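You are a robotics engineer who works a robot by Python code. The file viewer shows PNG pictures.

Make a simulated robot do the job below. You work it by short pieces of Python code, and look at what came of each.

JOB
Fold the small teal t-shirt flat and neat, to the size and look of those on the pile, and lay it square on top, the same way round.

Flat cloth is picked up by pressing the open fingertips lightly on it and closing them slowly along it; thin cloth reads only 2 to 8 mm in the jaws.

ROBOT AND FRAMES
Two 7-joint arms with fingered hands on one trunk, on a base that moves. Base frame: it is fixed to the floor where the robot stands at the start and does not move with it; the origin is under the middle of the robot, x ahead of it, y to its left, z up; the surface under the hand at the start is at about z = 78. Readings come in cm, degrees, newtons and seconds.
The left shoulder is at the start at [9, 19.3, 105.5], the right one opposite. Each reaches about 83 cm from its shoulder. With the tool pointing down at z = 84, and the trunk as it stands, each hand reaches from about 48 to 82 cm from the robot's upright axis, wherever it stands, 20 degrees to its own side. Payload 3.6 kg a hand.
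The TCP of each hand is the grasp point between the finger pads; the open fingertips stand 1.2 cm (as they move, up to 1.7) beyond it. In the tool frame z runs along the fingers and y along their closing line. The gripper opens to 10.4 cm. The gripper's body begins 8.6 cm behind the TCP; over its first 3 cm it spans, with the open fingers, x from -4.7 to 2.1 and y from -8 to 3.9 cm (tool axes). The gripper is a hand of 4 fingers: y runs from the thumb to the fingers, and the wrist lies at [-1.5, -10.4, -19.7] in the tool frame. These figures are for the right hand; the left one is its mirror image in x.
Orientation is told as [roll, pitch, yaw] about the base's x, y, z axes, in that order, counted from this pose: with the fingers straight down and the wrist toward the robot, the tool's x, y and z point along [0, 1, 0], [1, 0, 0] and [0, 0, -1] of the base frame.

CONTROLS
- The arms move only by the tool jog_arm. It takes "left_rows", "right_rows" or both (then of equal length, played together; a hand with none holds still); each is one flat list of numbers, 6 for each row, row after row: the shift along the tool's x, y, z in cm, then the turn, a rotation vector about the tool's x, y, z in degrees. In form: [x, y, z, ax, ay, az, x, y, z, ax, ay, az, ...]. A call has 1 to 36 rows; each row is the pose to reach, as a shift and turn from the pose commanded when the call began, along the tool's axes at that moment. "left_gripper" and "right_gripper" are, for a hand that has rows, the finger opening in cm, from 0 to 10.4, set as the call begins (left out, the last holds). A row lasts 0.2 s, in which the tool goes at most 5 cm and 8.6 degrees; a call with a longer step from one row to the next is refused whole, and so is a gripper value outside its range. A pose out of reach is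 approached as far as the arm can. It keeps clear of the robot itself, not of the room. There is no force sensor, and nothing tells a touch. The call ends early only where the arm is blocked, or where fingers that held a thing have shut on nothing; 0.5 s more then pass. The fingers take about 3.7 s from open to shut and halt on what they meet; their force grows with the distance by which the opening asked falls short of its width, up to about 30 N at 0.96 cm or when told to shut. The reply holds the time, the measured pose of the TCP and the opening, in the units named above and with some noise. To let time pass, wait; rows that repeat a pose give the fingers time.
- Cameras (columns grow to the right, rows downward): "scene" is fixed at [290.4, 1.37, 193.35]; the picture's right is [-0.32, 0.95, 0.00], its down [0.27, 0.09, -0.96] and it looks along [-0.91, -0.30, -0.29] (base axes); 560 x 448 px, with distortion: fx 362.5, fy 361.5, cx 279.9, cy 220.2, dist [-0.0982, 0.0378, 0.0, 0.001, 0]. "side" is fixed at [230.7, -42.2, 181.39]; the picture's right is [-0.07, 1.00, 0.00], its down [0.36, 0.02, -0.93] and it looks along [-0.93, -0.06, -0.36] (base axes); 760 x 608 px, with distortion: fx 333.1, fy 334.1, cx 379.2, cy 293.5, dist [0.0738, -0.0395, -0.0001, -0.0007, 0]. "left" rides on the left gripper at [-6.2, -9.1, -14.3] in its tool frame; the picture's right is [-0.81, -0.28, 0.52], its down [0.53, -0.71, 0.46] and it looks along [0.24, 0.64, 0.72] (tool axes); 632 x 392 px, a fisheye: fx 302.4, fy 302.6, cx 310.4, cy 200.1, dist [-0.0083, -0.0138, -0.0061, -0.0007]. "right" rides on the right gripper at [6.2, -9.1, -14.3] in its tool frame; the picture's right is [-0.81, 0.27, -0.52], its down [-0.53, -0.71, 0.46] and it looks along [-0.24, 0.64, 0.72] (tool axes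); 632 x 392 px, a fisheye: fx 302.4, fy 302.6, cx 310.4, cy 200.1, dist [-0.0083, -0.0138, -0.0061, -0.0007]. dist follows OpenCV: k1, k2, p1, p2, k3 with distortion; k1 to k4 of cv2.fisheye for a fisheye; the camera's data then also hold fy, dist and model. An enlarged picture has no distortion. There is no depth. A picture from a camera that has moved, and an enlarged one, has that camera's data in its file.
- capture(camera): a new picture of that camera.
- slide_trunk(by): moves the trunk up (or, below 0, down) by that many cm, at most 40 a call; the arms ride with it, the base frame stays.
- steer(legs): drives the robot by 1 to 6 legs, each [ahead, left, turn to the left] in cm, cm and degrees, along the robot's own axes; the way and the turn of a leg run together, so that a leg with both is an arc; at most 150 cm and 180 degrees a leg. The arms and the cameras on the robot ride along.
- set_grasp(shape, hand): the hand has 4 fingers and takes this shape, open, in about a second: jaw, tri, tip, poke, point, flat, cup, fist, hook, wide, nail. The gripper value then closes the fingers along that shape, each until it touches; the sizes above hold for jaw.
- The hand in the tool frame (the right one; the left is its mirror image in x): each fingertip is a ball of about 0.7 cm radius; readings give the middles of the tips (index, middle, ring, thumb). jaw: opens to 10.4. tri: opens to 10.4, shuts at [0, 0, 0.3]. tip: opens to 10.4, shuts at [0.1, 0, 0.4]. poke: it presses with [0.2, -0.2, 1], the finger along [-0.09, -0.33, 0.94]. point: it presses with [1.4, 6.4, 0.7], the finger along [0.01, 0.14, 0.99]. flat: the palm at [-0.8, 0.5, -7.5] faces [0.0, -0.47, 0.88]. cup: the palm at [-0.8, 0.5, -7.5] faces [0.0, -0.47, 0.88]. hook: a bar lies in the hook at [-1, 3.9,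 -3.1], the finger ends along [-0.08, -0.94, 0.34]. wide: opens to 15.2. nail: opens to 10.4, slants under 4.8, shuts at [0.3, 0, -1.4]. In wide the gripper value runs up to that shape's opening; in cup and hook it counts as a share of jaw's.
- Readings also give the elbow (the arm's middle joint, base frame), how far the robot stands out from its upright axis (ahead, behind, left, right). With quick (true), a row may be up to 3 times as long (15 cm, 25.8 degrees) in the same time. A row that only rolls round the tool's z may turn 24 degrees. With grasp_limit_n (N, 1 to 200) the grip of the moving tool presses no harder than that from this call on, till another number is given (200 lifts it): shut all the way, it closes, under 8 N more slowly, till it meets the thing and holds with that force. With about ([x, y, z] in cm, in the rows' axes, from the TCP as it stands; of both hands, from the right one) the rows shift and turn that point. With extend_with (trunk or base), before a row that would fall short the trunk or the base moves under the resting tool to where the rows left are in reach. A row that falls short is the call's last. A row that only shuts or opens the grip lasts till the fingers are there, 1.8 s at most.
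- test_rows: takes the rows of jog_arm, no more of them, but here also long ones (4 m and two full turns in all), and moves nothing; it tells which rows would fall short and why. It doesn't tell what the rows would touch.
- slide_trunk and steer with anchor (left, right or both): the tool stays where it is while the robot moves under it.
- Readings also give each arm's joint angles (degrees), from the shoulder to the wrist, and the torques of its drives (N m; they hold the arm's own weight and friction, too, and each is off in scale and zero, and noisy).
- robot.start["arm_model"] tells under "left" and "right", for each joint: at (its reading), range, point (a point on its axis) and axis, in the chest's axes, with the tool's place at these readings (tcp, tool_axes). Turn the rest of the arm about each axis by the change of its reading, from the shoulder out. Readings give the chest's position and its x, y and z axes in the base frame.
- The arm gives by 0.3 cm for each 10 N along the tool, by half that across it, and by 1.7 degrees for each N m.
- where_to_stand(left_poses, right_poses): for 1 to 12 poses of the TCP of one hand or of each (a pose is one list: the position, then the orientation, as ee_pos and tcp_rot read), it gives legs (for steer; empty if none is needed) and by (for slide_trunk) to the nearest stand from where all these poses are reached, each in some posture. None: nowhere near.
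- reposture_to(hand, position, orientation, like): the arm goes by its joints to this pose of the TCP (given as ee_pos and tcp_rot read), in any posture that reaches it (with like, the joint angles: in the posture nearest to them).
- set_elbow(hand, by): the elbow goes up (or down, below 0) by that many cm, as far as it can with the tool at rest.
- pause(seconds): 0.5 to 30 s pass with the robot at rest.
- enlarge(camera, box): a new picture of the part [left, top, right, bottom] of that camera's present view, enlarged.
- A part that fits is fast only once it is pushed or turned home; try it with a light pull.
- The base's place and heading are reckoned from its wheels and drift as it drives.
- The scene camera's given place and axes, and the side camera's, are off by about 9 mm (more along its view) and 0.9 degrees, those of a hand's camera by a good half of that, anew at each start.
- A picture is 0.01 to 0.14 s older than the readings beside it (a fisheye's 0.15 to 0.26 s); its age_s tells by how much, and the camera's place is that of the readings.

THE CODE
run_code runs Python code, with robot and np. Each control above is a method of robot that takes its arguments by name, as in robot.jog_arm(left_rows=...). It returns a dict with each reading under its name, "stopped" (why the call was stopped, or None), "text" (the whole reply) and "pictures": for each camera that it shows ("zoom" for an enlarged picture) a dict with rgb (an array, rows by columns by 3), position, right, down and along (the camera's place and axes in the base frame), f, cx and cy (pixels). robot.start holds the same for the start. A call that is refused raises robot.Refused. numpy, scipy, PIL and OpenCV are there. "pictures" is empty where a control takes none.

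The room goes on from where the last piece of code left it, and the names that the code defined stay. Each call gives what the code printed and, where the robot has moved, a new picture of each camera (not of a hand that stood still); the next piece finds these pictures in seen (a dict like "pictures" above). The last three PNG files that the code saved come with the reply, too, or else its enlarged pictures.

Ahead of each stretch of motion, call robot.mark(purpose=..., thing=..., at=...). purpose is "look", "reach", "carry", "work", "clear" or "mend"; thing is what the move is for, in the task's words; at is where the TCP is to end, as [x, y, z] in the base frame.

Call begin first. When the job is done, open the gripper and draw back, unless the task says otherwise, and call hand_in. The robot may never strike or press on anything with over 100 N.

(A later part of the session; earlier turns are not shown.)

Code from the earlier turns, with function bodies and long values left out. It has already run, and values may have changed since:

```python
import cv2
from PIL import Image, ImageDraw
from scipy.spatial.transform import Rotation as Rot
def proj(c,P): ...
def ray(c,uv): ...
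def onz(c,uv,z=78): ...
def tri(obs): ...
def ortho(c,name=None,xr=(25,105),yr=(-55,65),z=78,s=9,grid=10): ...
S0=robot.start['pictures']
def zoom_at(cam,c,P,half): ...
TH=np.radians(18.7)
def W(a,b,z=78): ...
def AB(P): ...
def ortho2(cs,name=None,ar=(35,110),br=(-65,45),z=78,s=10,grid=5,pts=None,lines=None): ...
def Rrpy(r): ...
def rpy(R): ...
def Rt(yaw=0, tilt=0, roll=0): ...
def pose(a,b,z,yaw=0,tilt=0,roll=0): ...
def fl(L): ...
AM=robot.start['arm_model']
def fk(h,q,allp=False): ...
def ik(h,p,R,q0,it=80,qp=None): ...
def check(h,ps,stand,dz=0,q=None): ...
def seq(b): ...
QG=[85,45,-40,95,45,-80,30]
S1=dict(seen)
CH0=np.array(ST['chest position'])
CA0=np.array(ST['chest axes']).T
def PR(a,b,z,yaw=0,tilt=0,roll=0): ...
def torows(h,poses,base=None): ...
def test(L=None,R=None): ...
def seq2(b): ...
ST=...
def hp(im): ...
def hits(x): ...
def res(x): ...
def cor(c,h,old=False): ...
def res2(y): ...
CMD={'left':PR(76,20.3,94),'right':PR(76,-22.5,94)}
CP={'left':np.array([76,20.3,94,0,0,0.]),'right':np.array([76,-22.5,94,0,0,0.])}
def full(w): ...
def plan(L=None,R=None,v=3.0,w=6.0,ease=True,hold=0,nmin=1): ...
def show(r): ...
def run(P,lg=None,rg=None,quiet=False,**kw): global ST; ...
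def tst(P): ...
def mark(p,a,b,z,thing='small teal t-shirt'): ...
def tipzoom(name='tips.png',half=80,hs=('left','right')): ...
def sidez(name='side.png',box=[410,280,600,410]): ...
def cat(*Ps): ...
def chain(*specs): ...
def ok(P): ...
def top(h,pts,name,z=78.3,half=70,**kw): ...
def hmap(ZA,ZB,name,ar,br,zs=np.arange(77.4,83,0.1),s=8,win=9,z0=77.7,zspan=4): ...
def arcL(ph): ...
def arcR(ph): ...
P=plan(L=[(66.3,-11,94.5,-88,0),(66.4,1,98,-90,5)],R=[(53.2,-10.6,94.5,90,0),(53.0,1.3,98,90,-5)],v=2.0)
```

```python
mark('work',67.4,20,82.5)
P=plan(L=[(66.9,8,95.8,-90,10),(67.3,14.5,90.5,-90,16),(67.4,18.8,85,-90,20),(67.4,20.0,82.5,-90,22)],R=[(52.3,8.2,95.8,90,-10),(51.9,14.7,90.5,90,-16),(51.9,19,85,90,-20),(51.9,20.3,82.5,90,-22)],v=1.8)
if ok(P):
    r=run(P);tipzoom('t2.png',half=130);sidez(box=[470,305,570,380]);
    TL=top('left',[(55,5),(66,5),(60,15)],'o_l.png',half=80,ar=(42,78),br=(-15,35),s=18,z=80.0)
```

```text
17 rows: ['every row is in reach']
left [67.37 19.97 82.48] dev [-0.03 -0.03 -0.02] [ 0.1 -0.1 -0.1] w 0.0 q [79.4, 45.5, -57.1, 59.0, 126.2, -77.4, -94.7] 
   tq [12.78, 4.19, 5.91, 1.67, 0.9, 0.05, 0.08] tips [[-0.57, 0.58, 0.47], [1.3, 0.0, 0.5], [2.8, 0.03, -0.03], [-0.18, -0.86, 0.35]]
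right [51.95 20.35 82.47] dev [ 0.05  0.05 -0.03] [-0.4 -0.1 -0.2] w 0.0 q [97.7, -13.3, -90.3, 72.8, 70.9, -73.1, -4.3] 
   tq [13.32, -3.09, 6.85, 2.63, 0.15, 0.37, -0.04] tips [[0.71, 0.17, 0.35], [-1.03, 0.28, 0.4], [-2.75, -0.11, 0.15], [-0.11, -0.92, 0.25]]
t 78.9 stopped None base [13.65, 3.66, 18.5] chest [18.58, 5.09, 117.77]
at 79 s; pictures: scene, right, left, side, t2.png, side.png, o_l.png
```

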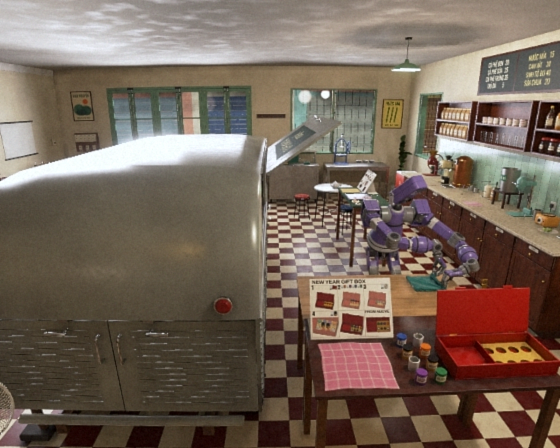

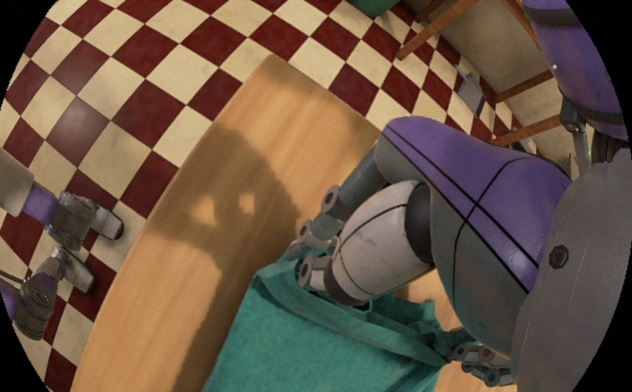

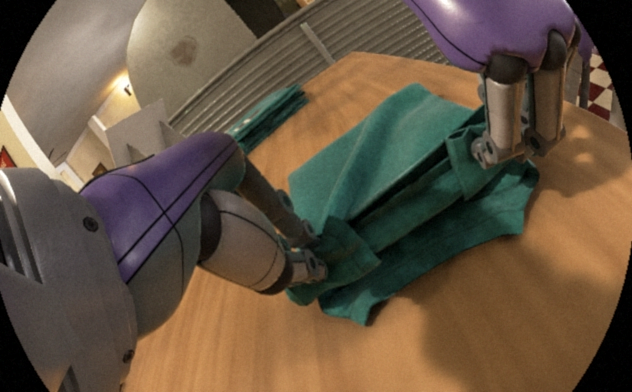

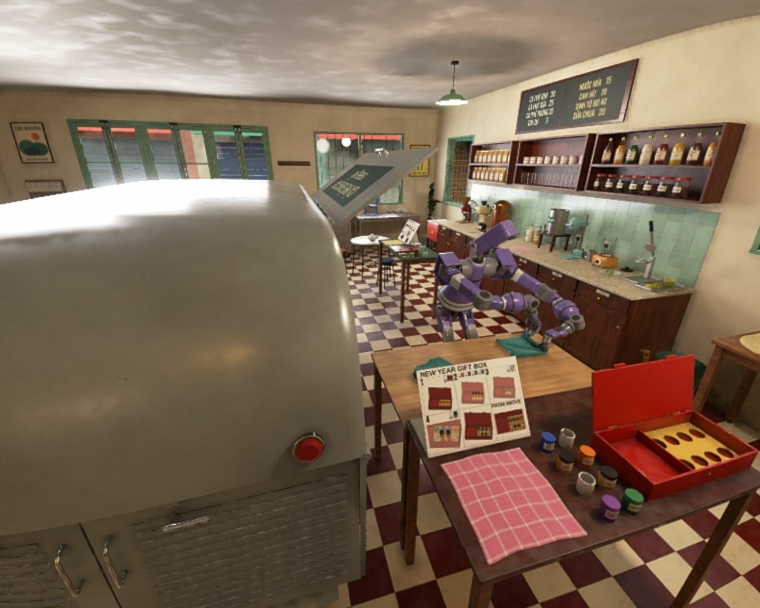

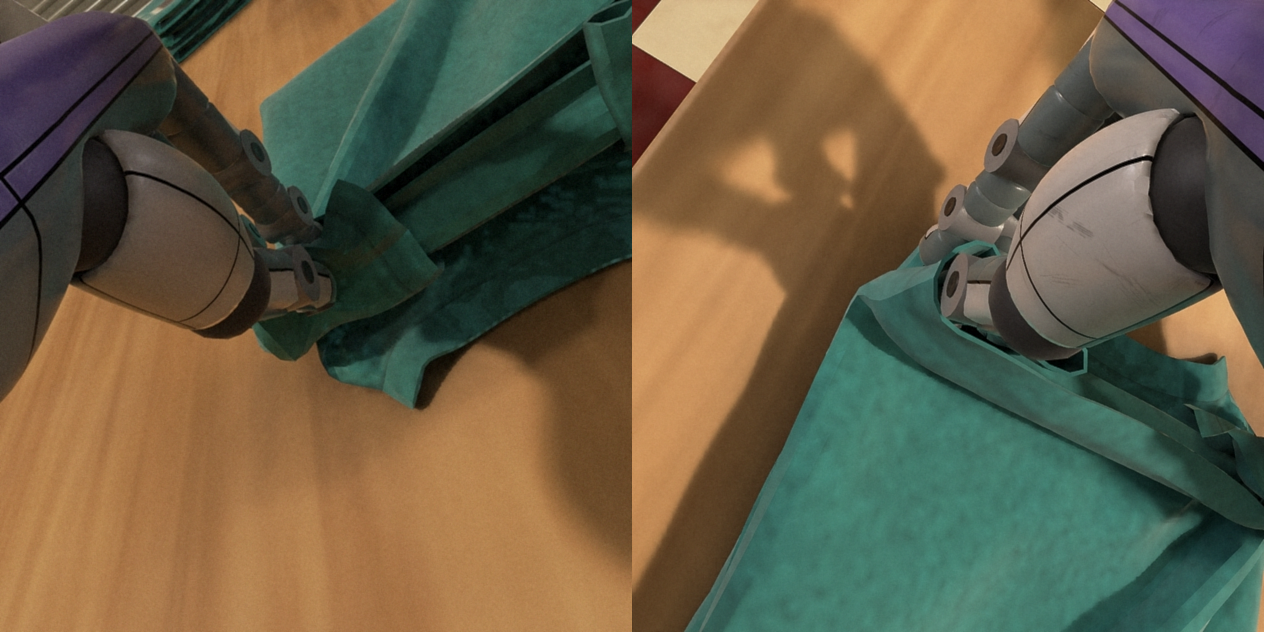

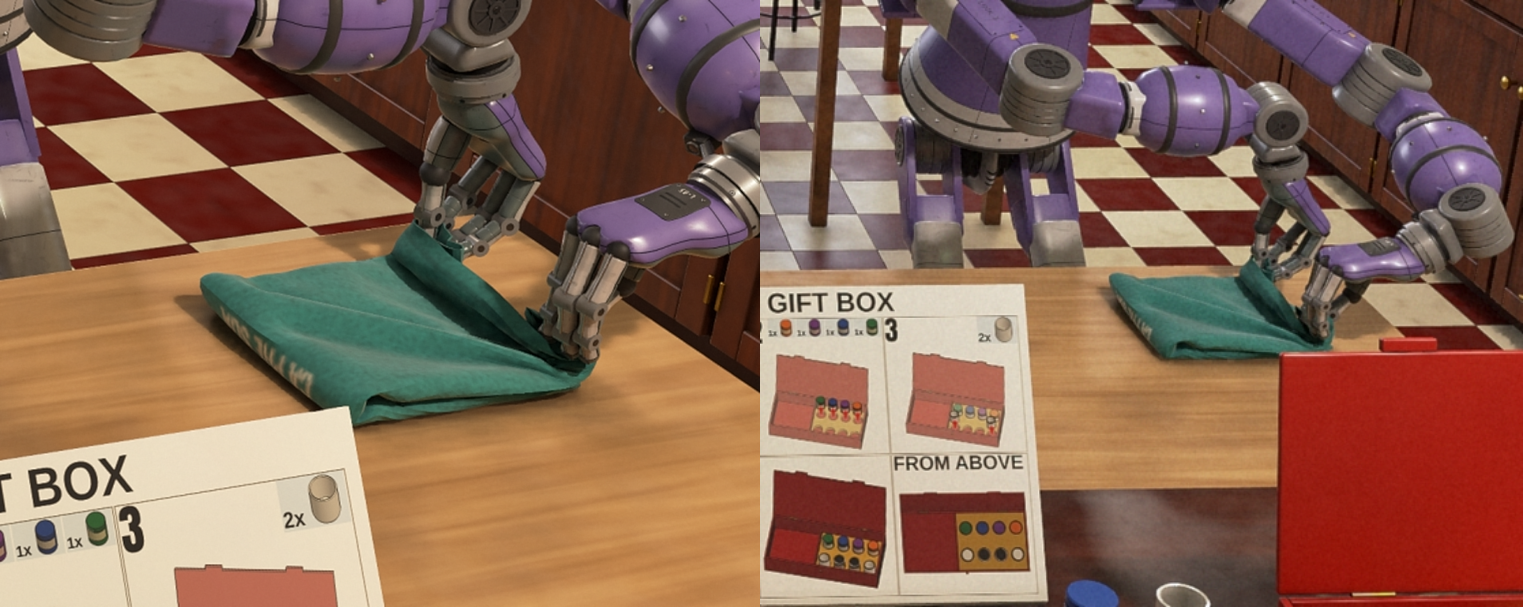

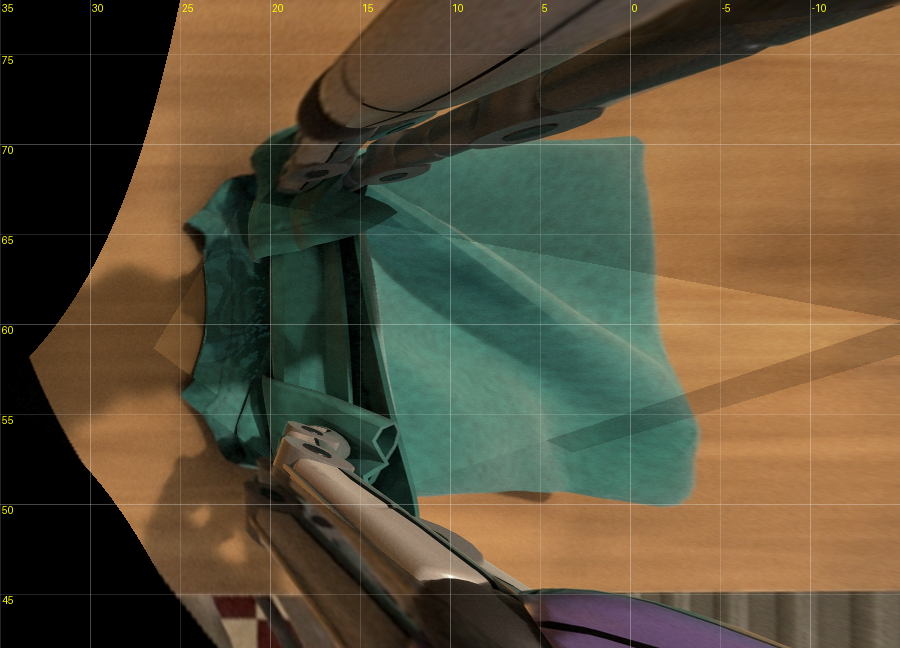

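```python
mark('clear',67,24,92)
P=chain(dict(L=[(67.4,20.6,82.2,-90,24)],R=[(51.9,21.0,82.2,90,-22)],nmin=5,ease=False),
        dict(L=[(67.4,24.5,82.2,-90,24),(67.4,26.5,85,-88,18),(66,27,94,-70,5)],R=[(51.9,24.3,82.3,90,-20),(52,25.5,85,88,-12),(54,14,95,80,0)],v=1.8,w=5))
if ok(P):
    r=run(P,lg=3.0,rg=3.0);sidez(box=[470,305,570,380]);
    TL=top('left',[(55,5),(66,5),(60,18)],'o_l.png',half=70,ar=(42,78),br=(-15,35),s=18,z=80.0)
    TR=top('right',[(55,15),(66,15),(60,5)],'o_r.png',half=70,ar=(42,78),br=(-15,35),s=18,z=80.0)
```

```text
20 rows: ['every row is in reach']
left [66.04 26.98 94.04] dev [ 0.04 -0.02  0.04] [ 0.  -0.1  0.1] w 3.04 q [91.7, 66.4, -61.7, 87.9, 113.9, -68.1, -56.9] 
   tq [10.18, 4.24, 7.97, 1.23, 0.85, 0.38, 0.05] tips [[-0.55, 2.17, 0.35], [1.13, 2.33, 0.23], [2.73, 2.36, 0.02], [-0.03, -2.33, 0.24]]
right [54.   14.   95.03] dev [-0.   -0.    0.03] [ 0.2 -0.1 -0.3] w 3.08 q [105.7, 13.3, -80.9, 106.3, 72.9, -63.0, 11.6] 
   tq [15.24, -1.33, 8.04, 1.28, 0.02, 0.55, -0.17] tips [[0.65, 2.17, 0.39], [-1.13, 2.19, 0.38], [-2.77, 2.31, 0.12], [0.07, -2.35, 0.36]]
t 83.4 stopped None base [13.65, 3.66, 18.5] chest [18.56, 5.06, 117.85]
at 83 s; pictures: scene, right, left, side, side.png, o_l.png, o_r.png
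```

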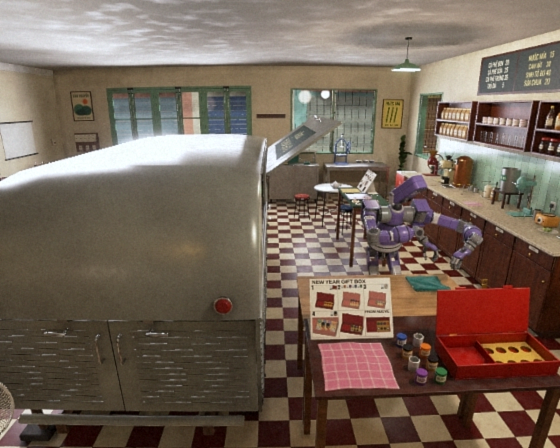

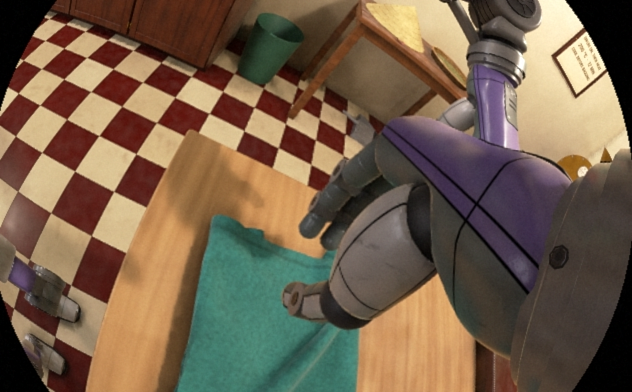

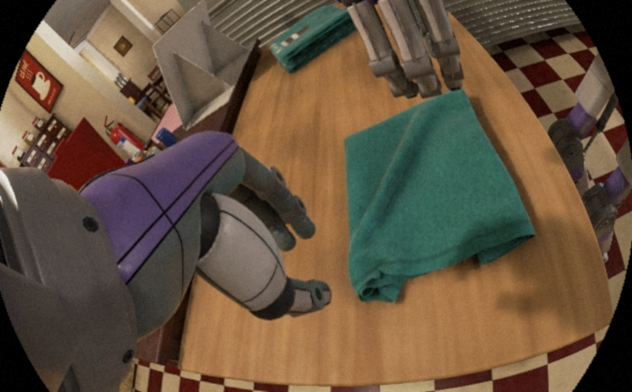

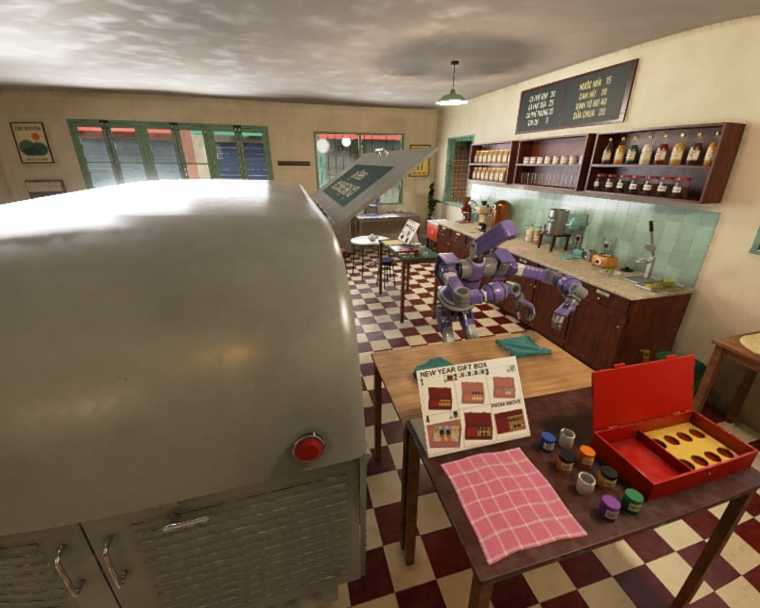

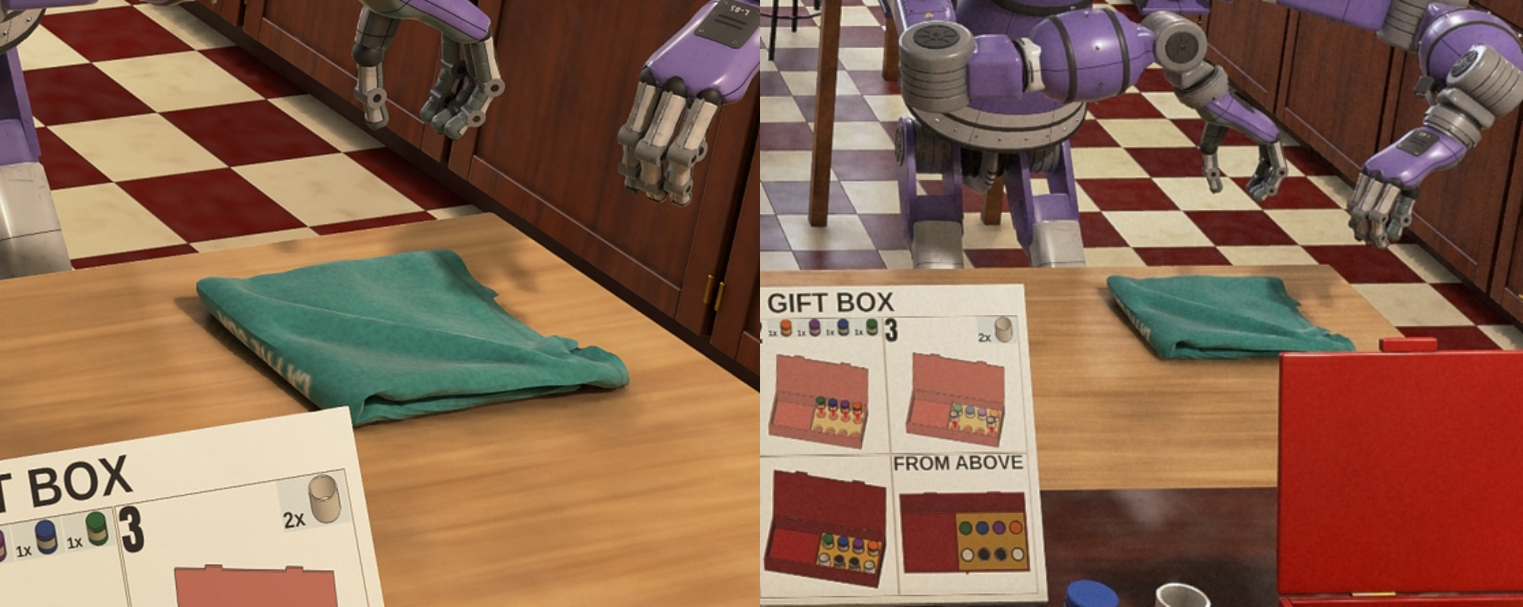

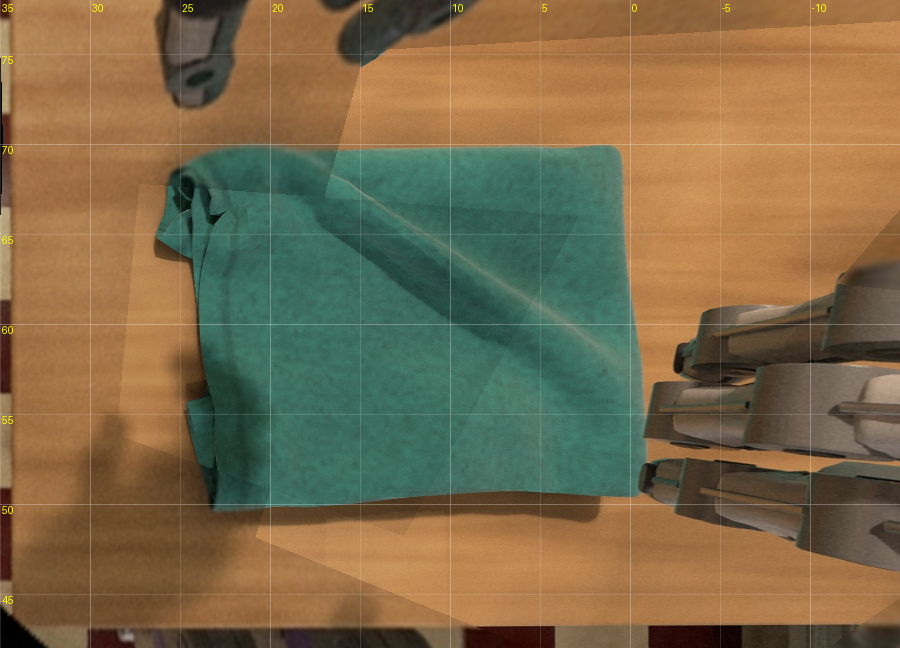

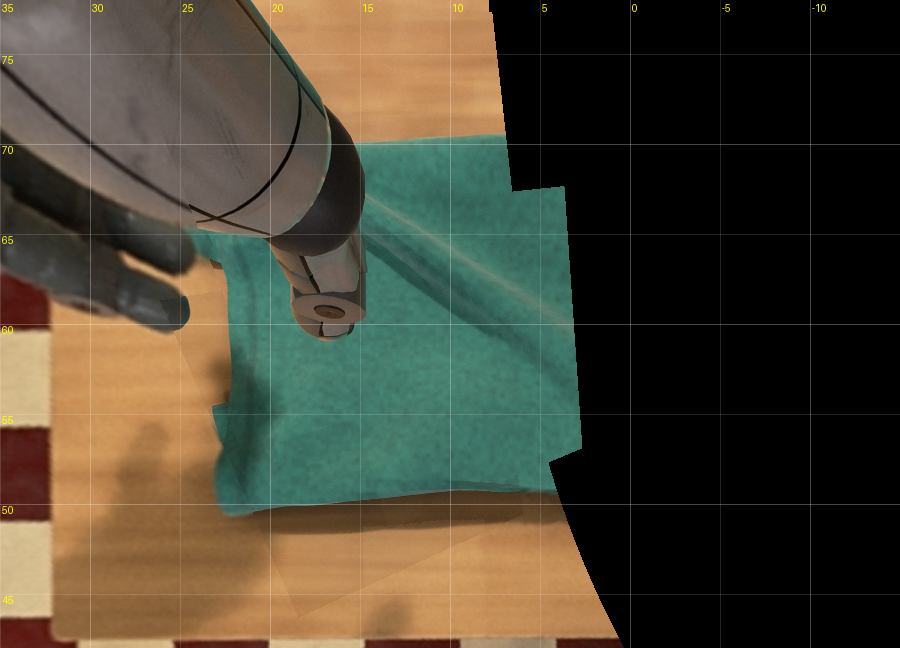

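```python
def solve(h,ps,stand,dz=0):
    a,b,hd=stand;Rz=Rot.from_euler('z',hd+np.degrees(TH),degrees=True).as_matrix();o=W(a,b,0)
    C=Rz@CA0;c=o+Rz@(CH0+[0,0,dz]);out=[];rg=np.array(AM[h]['range'])
    for p in ps:
        P_,R_=PR(*p);q,e=ik(h,C.T@(P_-c),C.T@R_,QG,it=45)
        m=np.minimum(q-rg[:,0],rg[:,1]-q);m[3]=min(q[3]-15,144-q[3])
        Pj=fk(h,q)[2]@C.T+c;out.append((e,m.min(),q,AB(Pj[3])))
    return out
pickL=[(53.5,0,79.6,72,18),(53.5,8,104,65,15)];pickR=[(66.5,0,79.6,108,18),(66.5,8,104,101,15)]
layL=[(62,-47.6,106,6,10),(83.8,-37.7,86,6,-10)];layR=[(67.6,-59.5,106,42,10),(89,-49.5,86,42,-10)]
import itertools
for st in itertools.product((16,21),(-20,-28,-36,-44),(0,20,40)):
    s=''
    for h,ps in(('left',pickL),('right',pickR),('left',layL),('right',layR)):
        o=solve(h,ps,st);s+=' | '+' '.join('%4.0f'%(x[1] if x[0]<0.2 else -x[0]) for x in o)
    print(st,s)
```

```text
(16, -20, 0)  |   13   -2 |   10    6 |   -8   -6 |   39   -4
(16, -20, 20)  |   11    5 |   44   37 |  -26  -29 |   33   11
(16, -20, 40)  |    7    9 |   56   45 |  -38  -57 |    9   30
(16, -28, 0)  |   15   -5 |   -6  -22 |   10   -6 |   42   -3
(16, -28, 20)  |   15    2 |   30   23 |  -13  -22 |   32   30
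(16, -28, 40)  |   13    8 |   59   46 |  -27  -52 |    6   46
(16, -36, 0)  |   -0    3 |  -19  -30 |   15   20 |   33   -2
(16, -36, 20)  |   10    2 |   -1   -1 |    3  -13 |   24   36
(16, -36, 40)  |   15    6 |   46   39 |  -16  -48 |    7   54
(16, -44, 0)  |   11   13 |  -30  -40 |   15   33 |   28   -3
(16, -44, 20)  |   14    9 |   -7  -12 |   18   -6 |   16   36
(16, -44, 40)  |   21   12 |   13   -4 |   -4  -26 |   12   51
(21, -20, 0)  |   13   -8 |   21   13 |   -8  -16 |   41   10
(21, -20, 20)  |   12    3 |   48   40 |  -24  -39 |   24   44
(21, -20, 40)  |   10    9 |   45   36 |  -34  -50 |   -0   33
(21, -28, 0)  |   11   -9 |    3   -7 |    8   15 |   32   26
(21, -28, 20)  |   18    2 |   35   26 |  -12  -22 |   24   46
(21, -28, 40)  |   16    8 |   54   47 |  -24  -43 |   -2   46
(21, -36, 0)  |   -0   -6 |  -13  -30 |   15   29 |   22   30
(21, -36, 20)  |   11   -0 |   19    9 |    3  -10 |   15   46
(21, -36, 40)  |   15    7 |   50   40 |  -13  -26 |   -1   56
(21, -44, 0)  |   11    5 |  -28  -35 |   15   32 |   16   26
(21, -44, 20)  |   12   10 |   -7   -9 |   18    9 |    6   45
(21, -44, 40)  |   19   11 |   34   24 |   -1  -19 |    4   56
at 83 s; pictures: none, as the robot has not moved
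```

```python
a=robot.enlarge(camera='side',box=[410,250,510,350])['pictures']['zoom'];ZSa=a
b=robot.enlarge(camera='scene',box=[345,200,425,280])['pictures']['zoom'];ZSb=b
Image.fromarray(np.hstack([a['rgb'],cv2.resize(b['rgb'],a['rgb'].shape[1::-1])])).save('a.png')
cr=robot.capture(camera='right')['pictures']['right'];cl=robot.capture(camera='left')['pictures']['left']
z1=robot.enlarge(camera='left',box=[480,60,632,260])['pictures']['zoom'];ZK=z1
Image.fromarray(z1['rgb']).save('b.png')
print(a['rgb'].shape,b['rgb'].shape)
# machine's foot line on the floor
ortho2([cor(S0['right'],'right',True),cor(S1['right'],'right',True)],'c.png',ar=(-30,110),br=(-140,40),z=0,s=5,grid=10);
```

```text
(607, 760, 3) (445, 560, 3)
at 83 s; pictures: a.png, b.png, c.png
```

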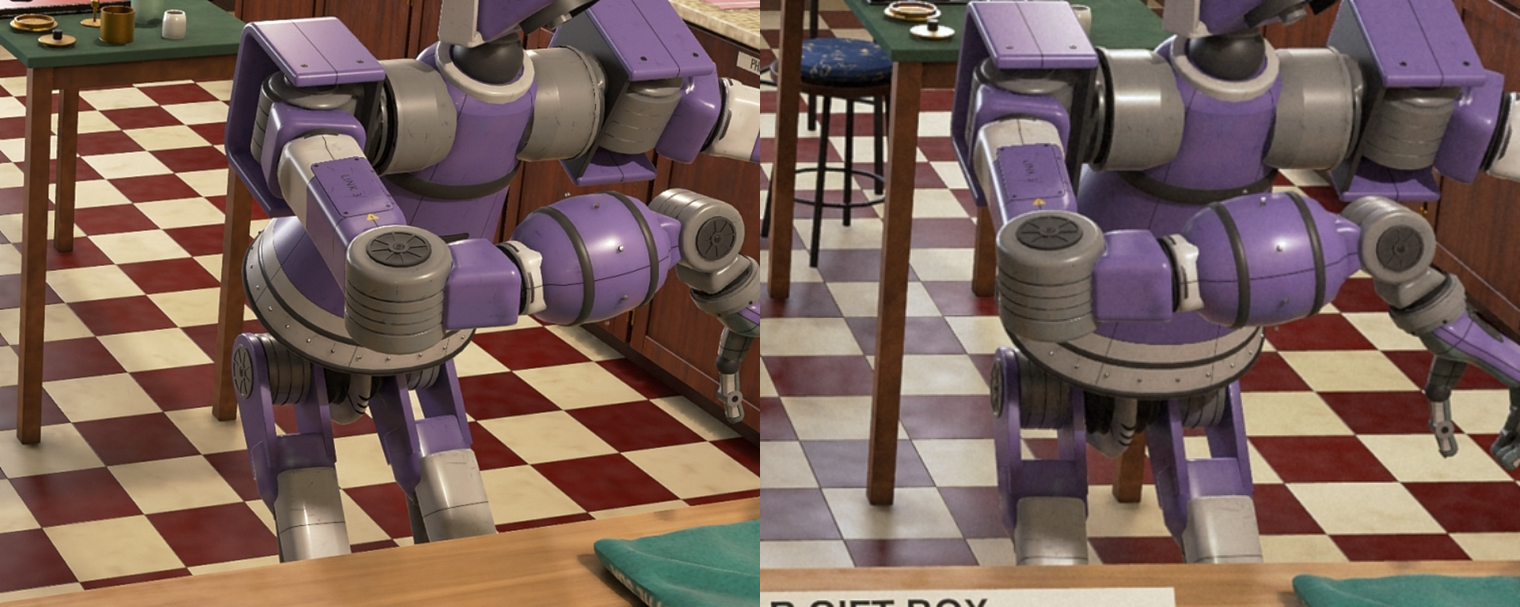

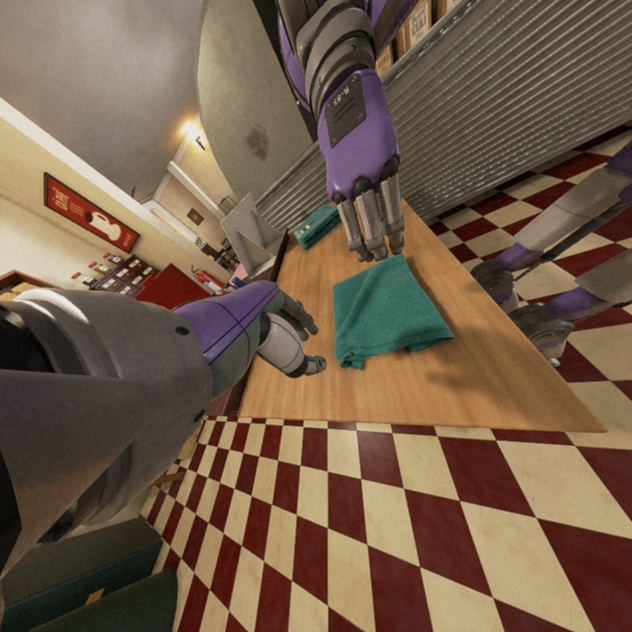

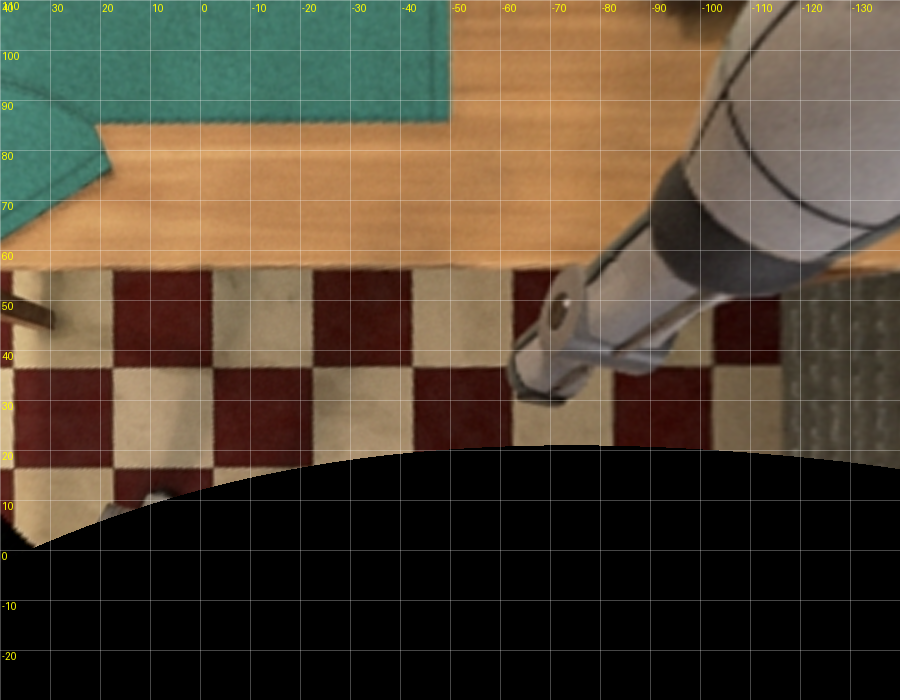

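```python
pickL=[(53.5,0,79.6,70,18),(53.5,0,104,60,10)];pickR=[(66.5,0,79.6,105,18),(66.5,0,104,95,10)]
layL=[(62,-47.6,106,4,10),(83.8,-37.7,86,4,-10)];layR=[(67.6,-59.5,106,40,10),(89,-49.5,86,40,-10)]
for st in itertools.product((21,25),(-38,-42,-46),(16,22,28)):
    s=''
    for h,ps in(('left',pickL),('right',pickR),('left',layL),('right',layR)):
        o=solve(h,ps,st);s+=' | '+' '.join('%4.0f'%(x[1] if x[0]<0.2 else -x[0]) for x in o)
    print(st,s)
for h,ps in(('left',pickL+layL),('right',pickR+layR)):
    for x in solve(h,ps,(24,-42,23)): print(h,round(x[0],1),np.round(x[2]),np.round(x[3]))
```

```text
(21, -38, 16)  |    8   -1 |    7   16 |   11    6 |   12   45
(21, -38, 22)  |   11    4 |   20   24 |    6  -10 |   11   46
(21, -38, 28)  |   13    7 |   30   33 |   -1  -13 |   10   49
(21, -42, 16)  |   11    2 |  -10    6 |   18   13 |    8   45
(21, -42, 22)  |   13    5 |   -4   16 |   13   -1 |    6   46
(21, -42, 28)  |   15    7 |   20   25 |    8   -8 |    5   47
(21, -46, 16)  |   16    7 |  -15  -10 |   18   19 |    5   45
(21, -46, 22)  |   17    7 |   -7    5 |   19    8 |    3   45
(21, -46, 28)  |   19    9 |   -1   17 |   15   -8 |   -1   46
(25, -38, 16)  |    8   -5 |   15   17 |   10   15 |    5   45
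(25, -38, 22)  |   11   -3 |   24   25 |    5    5 |    4   47
(25, -38, 28)  |   13   -1 |   33   33 |   -1   -8 |    4   51
(25, -42, 16)  |   10   -4 |   -2    9 |   17   21 |   -1   44
(25, -42, 22)  |   12   -1 |   14   18 |   13   12 |   -2   45
(25, -42, 28)  |   14    4 |   24   26 |    8    2 |   -3   48
(25, -46, 16)  |   16   -1 |  -17   -4 |   15   26 |   -4   43
(25, -46, 22)  |   17    4 |   -7    9 |   19   17 |   -6   44
(25, -46, 28)  |   18    8 |   13   19 |   15    8 |   -7   46
left 0.0 [  34.   39.  -38.  125.  -22. -102.   84.] [20. -3. 92.]
left 0.0 [ 119.   67.  -79.  142.   53. -111.  100.] [ 26.  10. 118.]
left 0.0 [139. -11. -87. 117.  64. -96. 109.] [ 52. -19. 128.]
left 0.0 [ 98. -15. -75.  50.  43. -73.  45.] [ 53. -21. 107.]
right 0.0 [ 84.  -8. -62.  41.  90. -45. -60.] [ 59. -40. 101.]
right 0.0 [108.  -4. -63.  65.  76. -64. -10.] [ 64. -41. 113.]
right 1.0 [ 96. 126. -60. 142. 103. -40.   6.] [ 35. -87. 124.]
right 0.0 [ 76.  55. -46.  87.  65. -69.   4.] [ 62. -73. 105.]
at 83 s; pictures: none, as the robot has not moved
```

```python
def sync():
    for h in('left','right'):
        p=AB(np.array(ST[h+'_ee_pos']));R=Rrpy(ST[h+'_tcp_rot']);e=rpy(R)
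        CP[h]=np.array([p[0],p[1],p[2],e[2]-np.degrees(TH),-e[1],e[0]]);CMD[h]=PR(*CP[h])
    print(np.round(CP['left'],1),np.round(CP['right'],1))
def leg(a,b,hd):
    x,y,h=ST['robot x, y, heading'];d=W(a,b,0)[:2]-[x,y];t=hd+np.degrees(TH)-h;m=np.radians(h+t/2)
    k=np.sinc(np.radians(t/2)/np.pi);return [float((d[0]*np.cos(m)+d[1]*np.sin(m))/k),float((-d[0]*np.sin(m)+d[1]*np.cos(m))/k),float(t)]
mark('reach',66.5,0,79.6)
lg_=leg(21,-38,25);print(lg_)
r=robot.steer(legs=[lg_]);ST=r;print(r['stopped'],r['robot x, y, heading'],r['stands out']);sync()
```

```text
[-1.238339403079053, -38.01188858840656, 25.200000000000003]
None [32.02, -29.56, 44.8] [57.0, 26.0, 54.0, 29.0]
[ 55.1  10.4  94.  -43.5   5.1  -0.1] [ 5.01e+01 -6.60e+00  9.50e+01  1.07e+02 -3.00e-01 -1.00e-01]
at 87 s; pictures: scene, right, left, side
```

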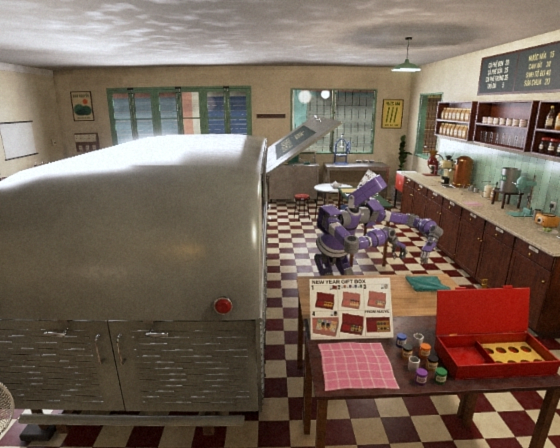

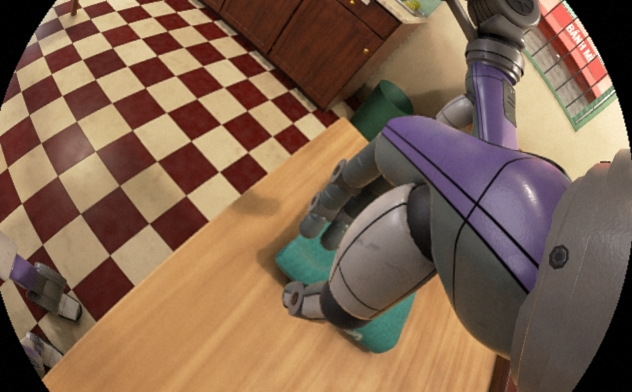

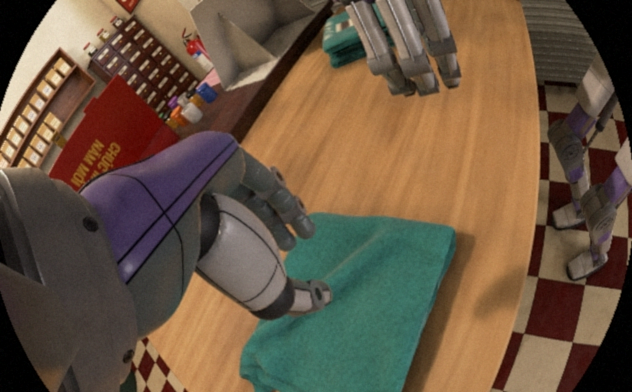

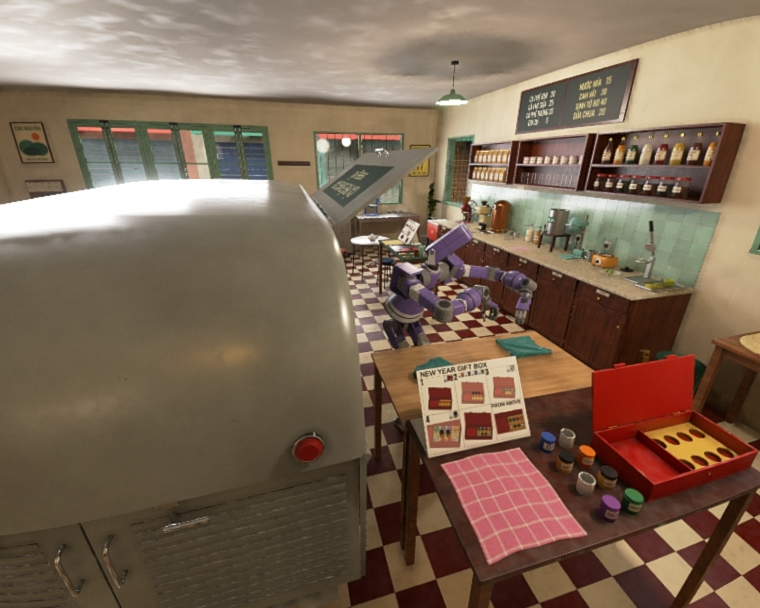

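```python
TL=top('left',[(53,3),(66,3),(58,15)],'o_l.png',half=70,ar=(40,78),br=(-15,35),s=18,z=79.5)
TR=top('right',[(52,3),(67,3)],'o_r.png',half=70,ar=(40,78),br=(-15,35),s=18,z=79.5)
ZP4=cor(zoom_at('left',seen['left'],W(80,-42,81),45),'left');Image.fromarray(ZP4['rgb']).save('b.png')
P=plan(L=[(52,9,94,-5,5),(51.5,3,92,40,10),(53.2,-1.5,87,70,15),(53.3,-0.3,80.2,70,18)],R=[(60,-6,94,105,5),(67,-4,91,106,10),(66.9,-1.5,87,107,15),(66.8,-0.3,80.2,107,18)],v=2.8,w=7)
ok(P)
P2=plan(L=[(52,9,94,-5,5),(51.5,3,92,40,10),(53.2,-1.5,87,70,15),(53.3,-0.3,80.2,70,18),(53.3,1,90,70,15),(53.3,1,104,70,10)],R=[(60,-6,94,105,5),(67,-4,91,106,10),(66.9,-1.5,87,107,15),(66.8,-0.3,80.2,107,18),(66.8,1,90,107,15),(66.8,1,104,107,10)],v=2.8,w=7)
ok(P2)
```

```text
21 rows: ['every row is in reach']
30 rows: ['every row is in reach']
at 87 s; pictures: scene, side, o_l.png, o_r.png, b.png
```

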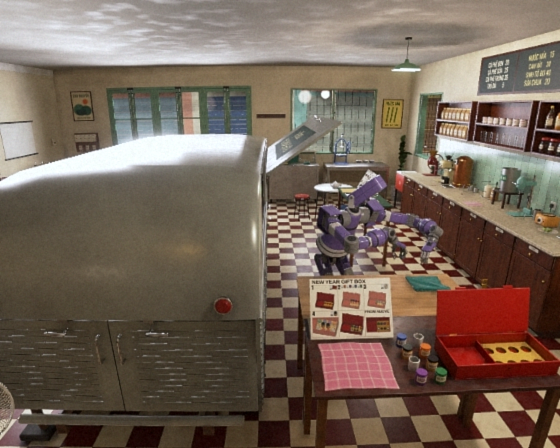

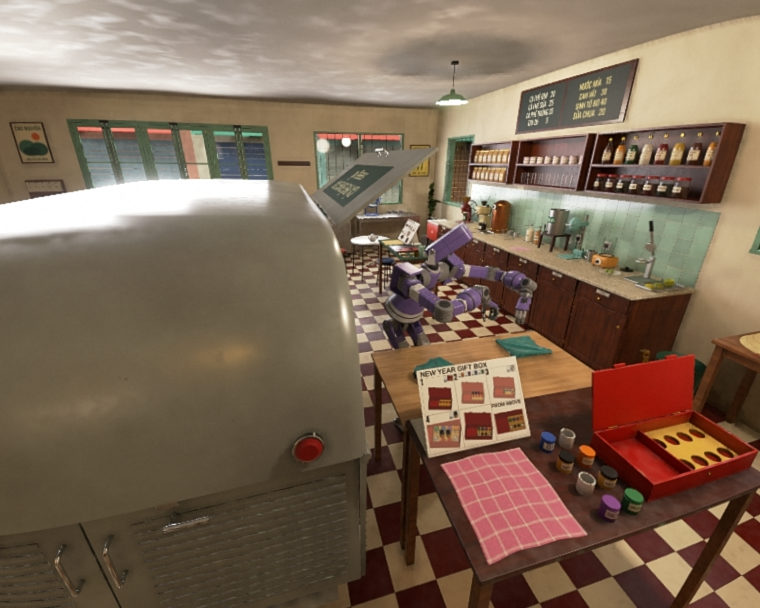

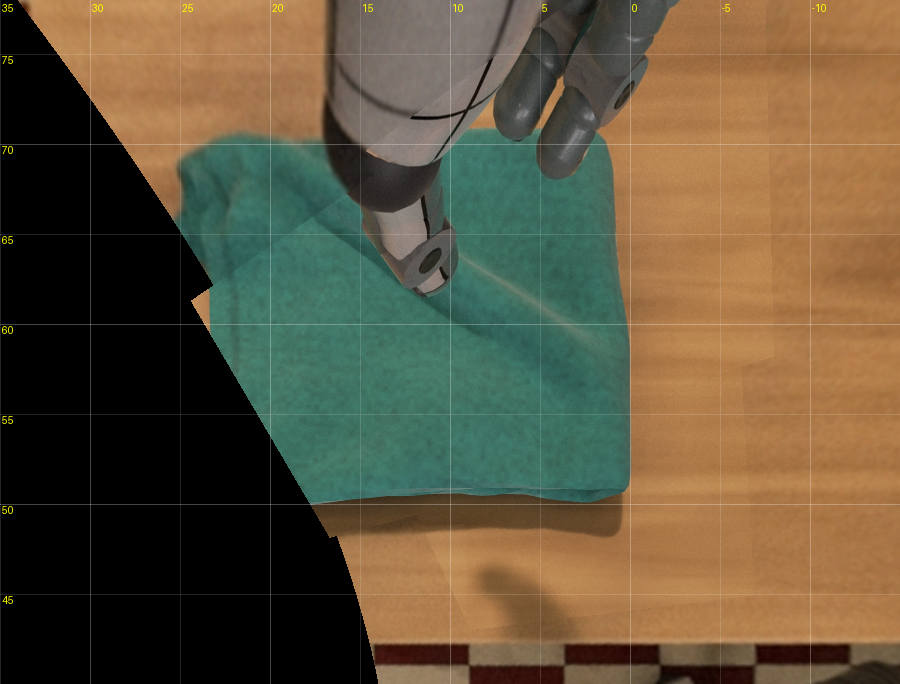

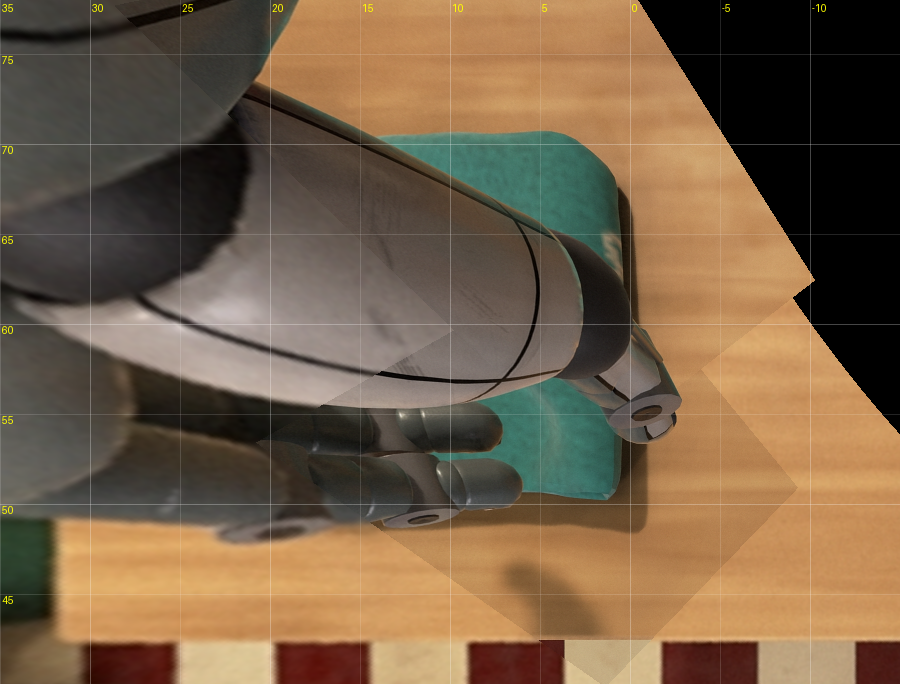

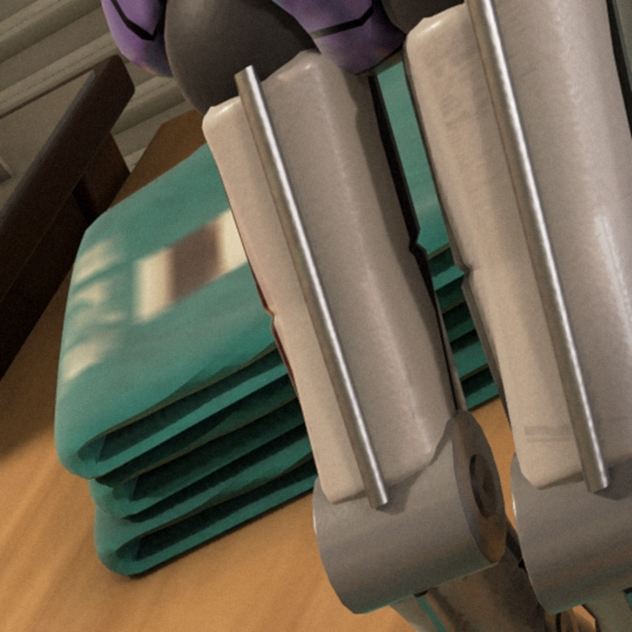

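```python
mark('reach',52.8,0.55,79.8)
P=chain(dict(L=[(52,9,94,-5,5),(51.5,3,91.5,40,10),(52.6,0.5,86,70,13),(52.8,0.55,82,70,14)],R=[(60,-6,94,105,5),(67.5,-3,91,106,10),(67.3,0.5,86,107,13),(67.2,1.2,82,107,14)],v=2.8,w=7),
        dict(L=[(52.8,0.55,79.8,70,14)],R=[(67.2,1.2,79.8,107,14)],v=0.7,ease=False))
if ok(P):
    r=run(P,lg=5,rg=5);tipzoom('t1.png',half=100);sidez(box=[460,305,560,380]);
    ok(plan(L=[(53.7,2.9,79.55,70,25)],R=[(66.5,3.6,79.55,107,25)],nmin=8,ease=False))
```

```text
24 rows: ['every row is in reach']
Traceback (most recent call last):
  File "code48", line 6, in <module>
    r=run(P,lg=5,rg=5);tipzoom('t1.png',half=100);sidez(box=[460,305,560,380]);
  File "code18", line 29, in run
    r=robot.jog_arm(**k);ST=r
Refused: row 15 steps farther than a row can; nothing moved
at 87 s; pictures: scene, side
```

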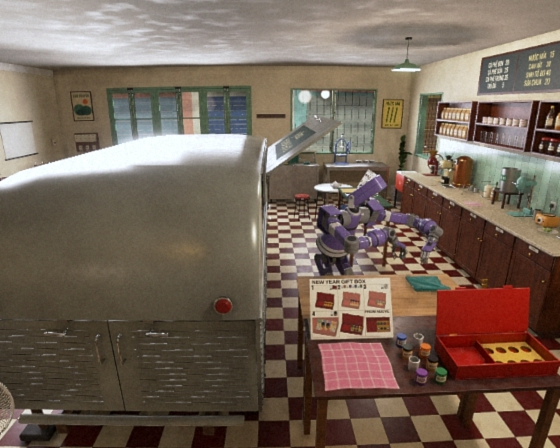

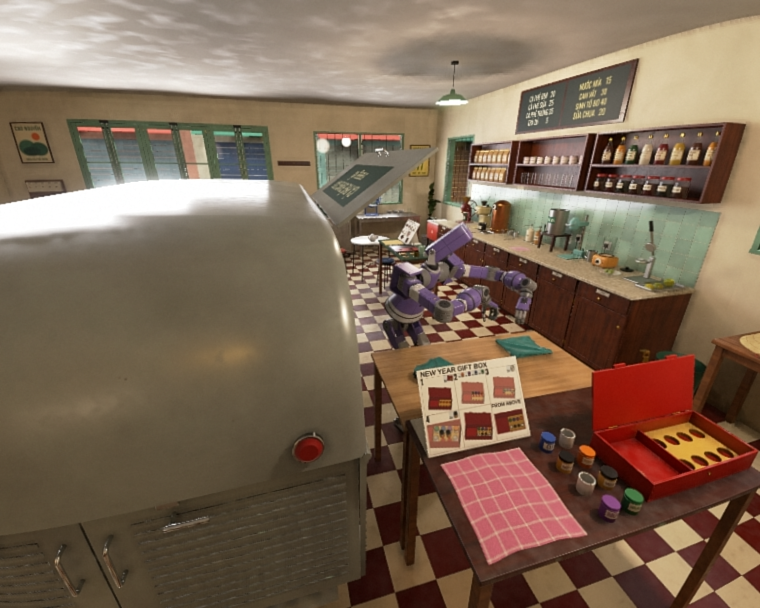

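```python
mark('reach',52.8,0.55,79.8)
P=chain(dict(L=[(52,9,94,-5,5),(51.5,3,91.5,40,10),(52.6,0.5,86,70,13),(52.8,0.55,82,70,14)],R=[(60,-6,94,105,5),(67.5,-3,91,106,10),(67.3,0.5,86,107,13),(67.2,1.2,82,107,14)],v=2.8,w=6),
        dict(L=[(52.8,0.55,79.8,70,14)],R=[(67.2,1.2,79.8,107,14)],v=0.7,ease=False))
if ok(P):
    r=run(P,lg=5,rg=5);tipzoom('t1.png',half=100);sidez(box=[460,305,560,380]);
    ok(plan(L=[(53.7,2.9,79.55,70,25)],R=[(66.5,3.6,79.55,107,25)],nmin=8,ease=False))
```

```text
27 rows: ['every row is in reach']
left [52.83  0.45 80.  ] dev [ 0.03 -0.1   0.2 ] [ 0.1 -0.2 -0.1] w 4.92 q [85.8, 43.9, -95.8, 121.6, 13.1, -109.3, 122.7] 
   tq [7.78, 2.51, 5.38, 2.12, -0.33, -0.09, 0.06] tips [[-0.61, 3.26, 0.39], [1.09, 3.25, 0.43], [2.73, 3.19, 0.09], [0.06, -3.15, 0.37]]
right [67.27  1.15 80.01] dev [ 0.07 -0.05  0.21] [ 0.  -0.1  0.1] w 4.96 q [88.0, -0.3, -67.2, 43.1, 96.6, -48.1, -60.5] 
   tq [16.16, -2.19, 3.57, 3.07, 0.15, 0.16, -0.15] tips [[0.65, 3.13, 0.32], [-1.1, 3.2, 0.48], [-2.79, 3.19, 0.12], [-0.01, -3.28, 0.37]]
t 93.3 stopped None base [32.04, -29.58, 44.8] chest [35.96, -25.65, 117.85]
8 rows: ['every row is in reach']
at 93 s; pictures: scene, right, left, side, t1.png, side.png
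```

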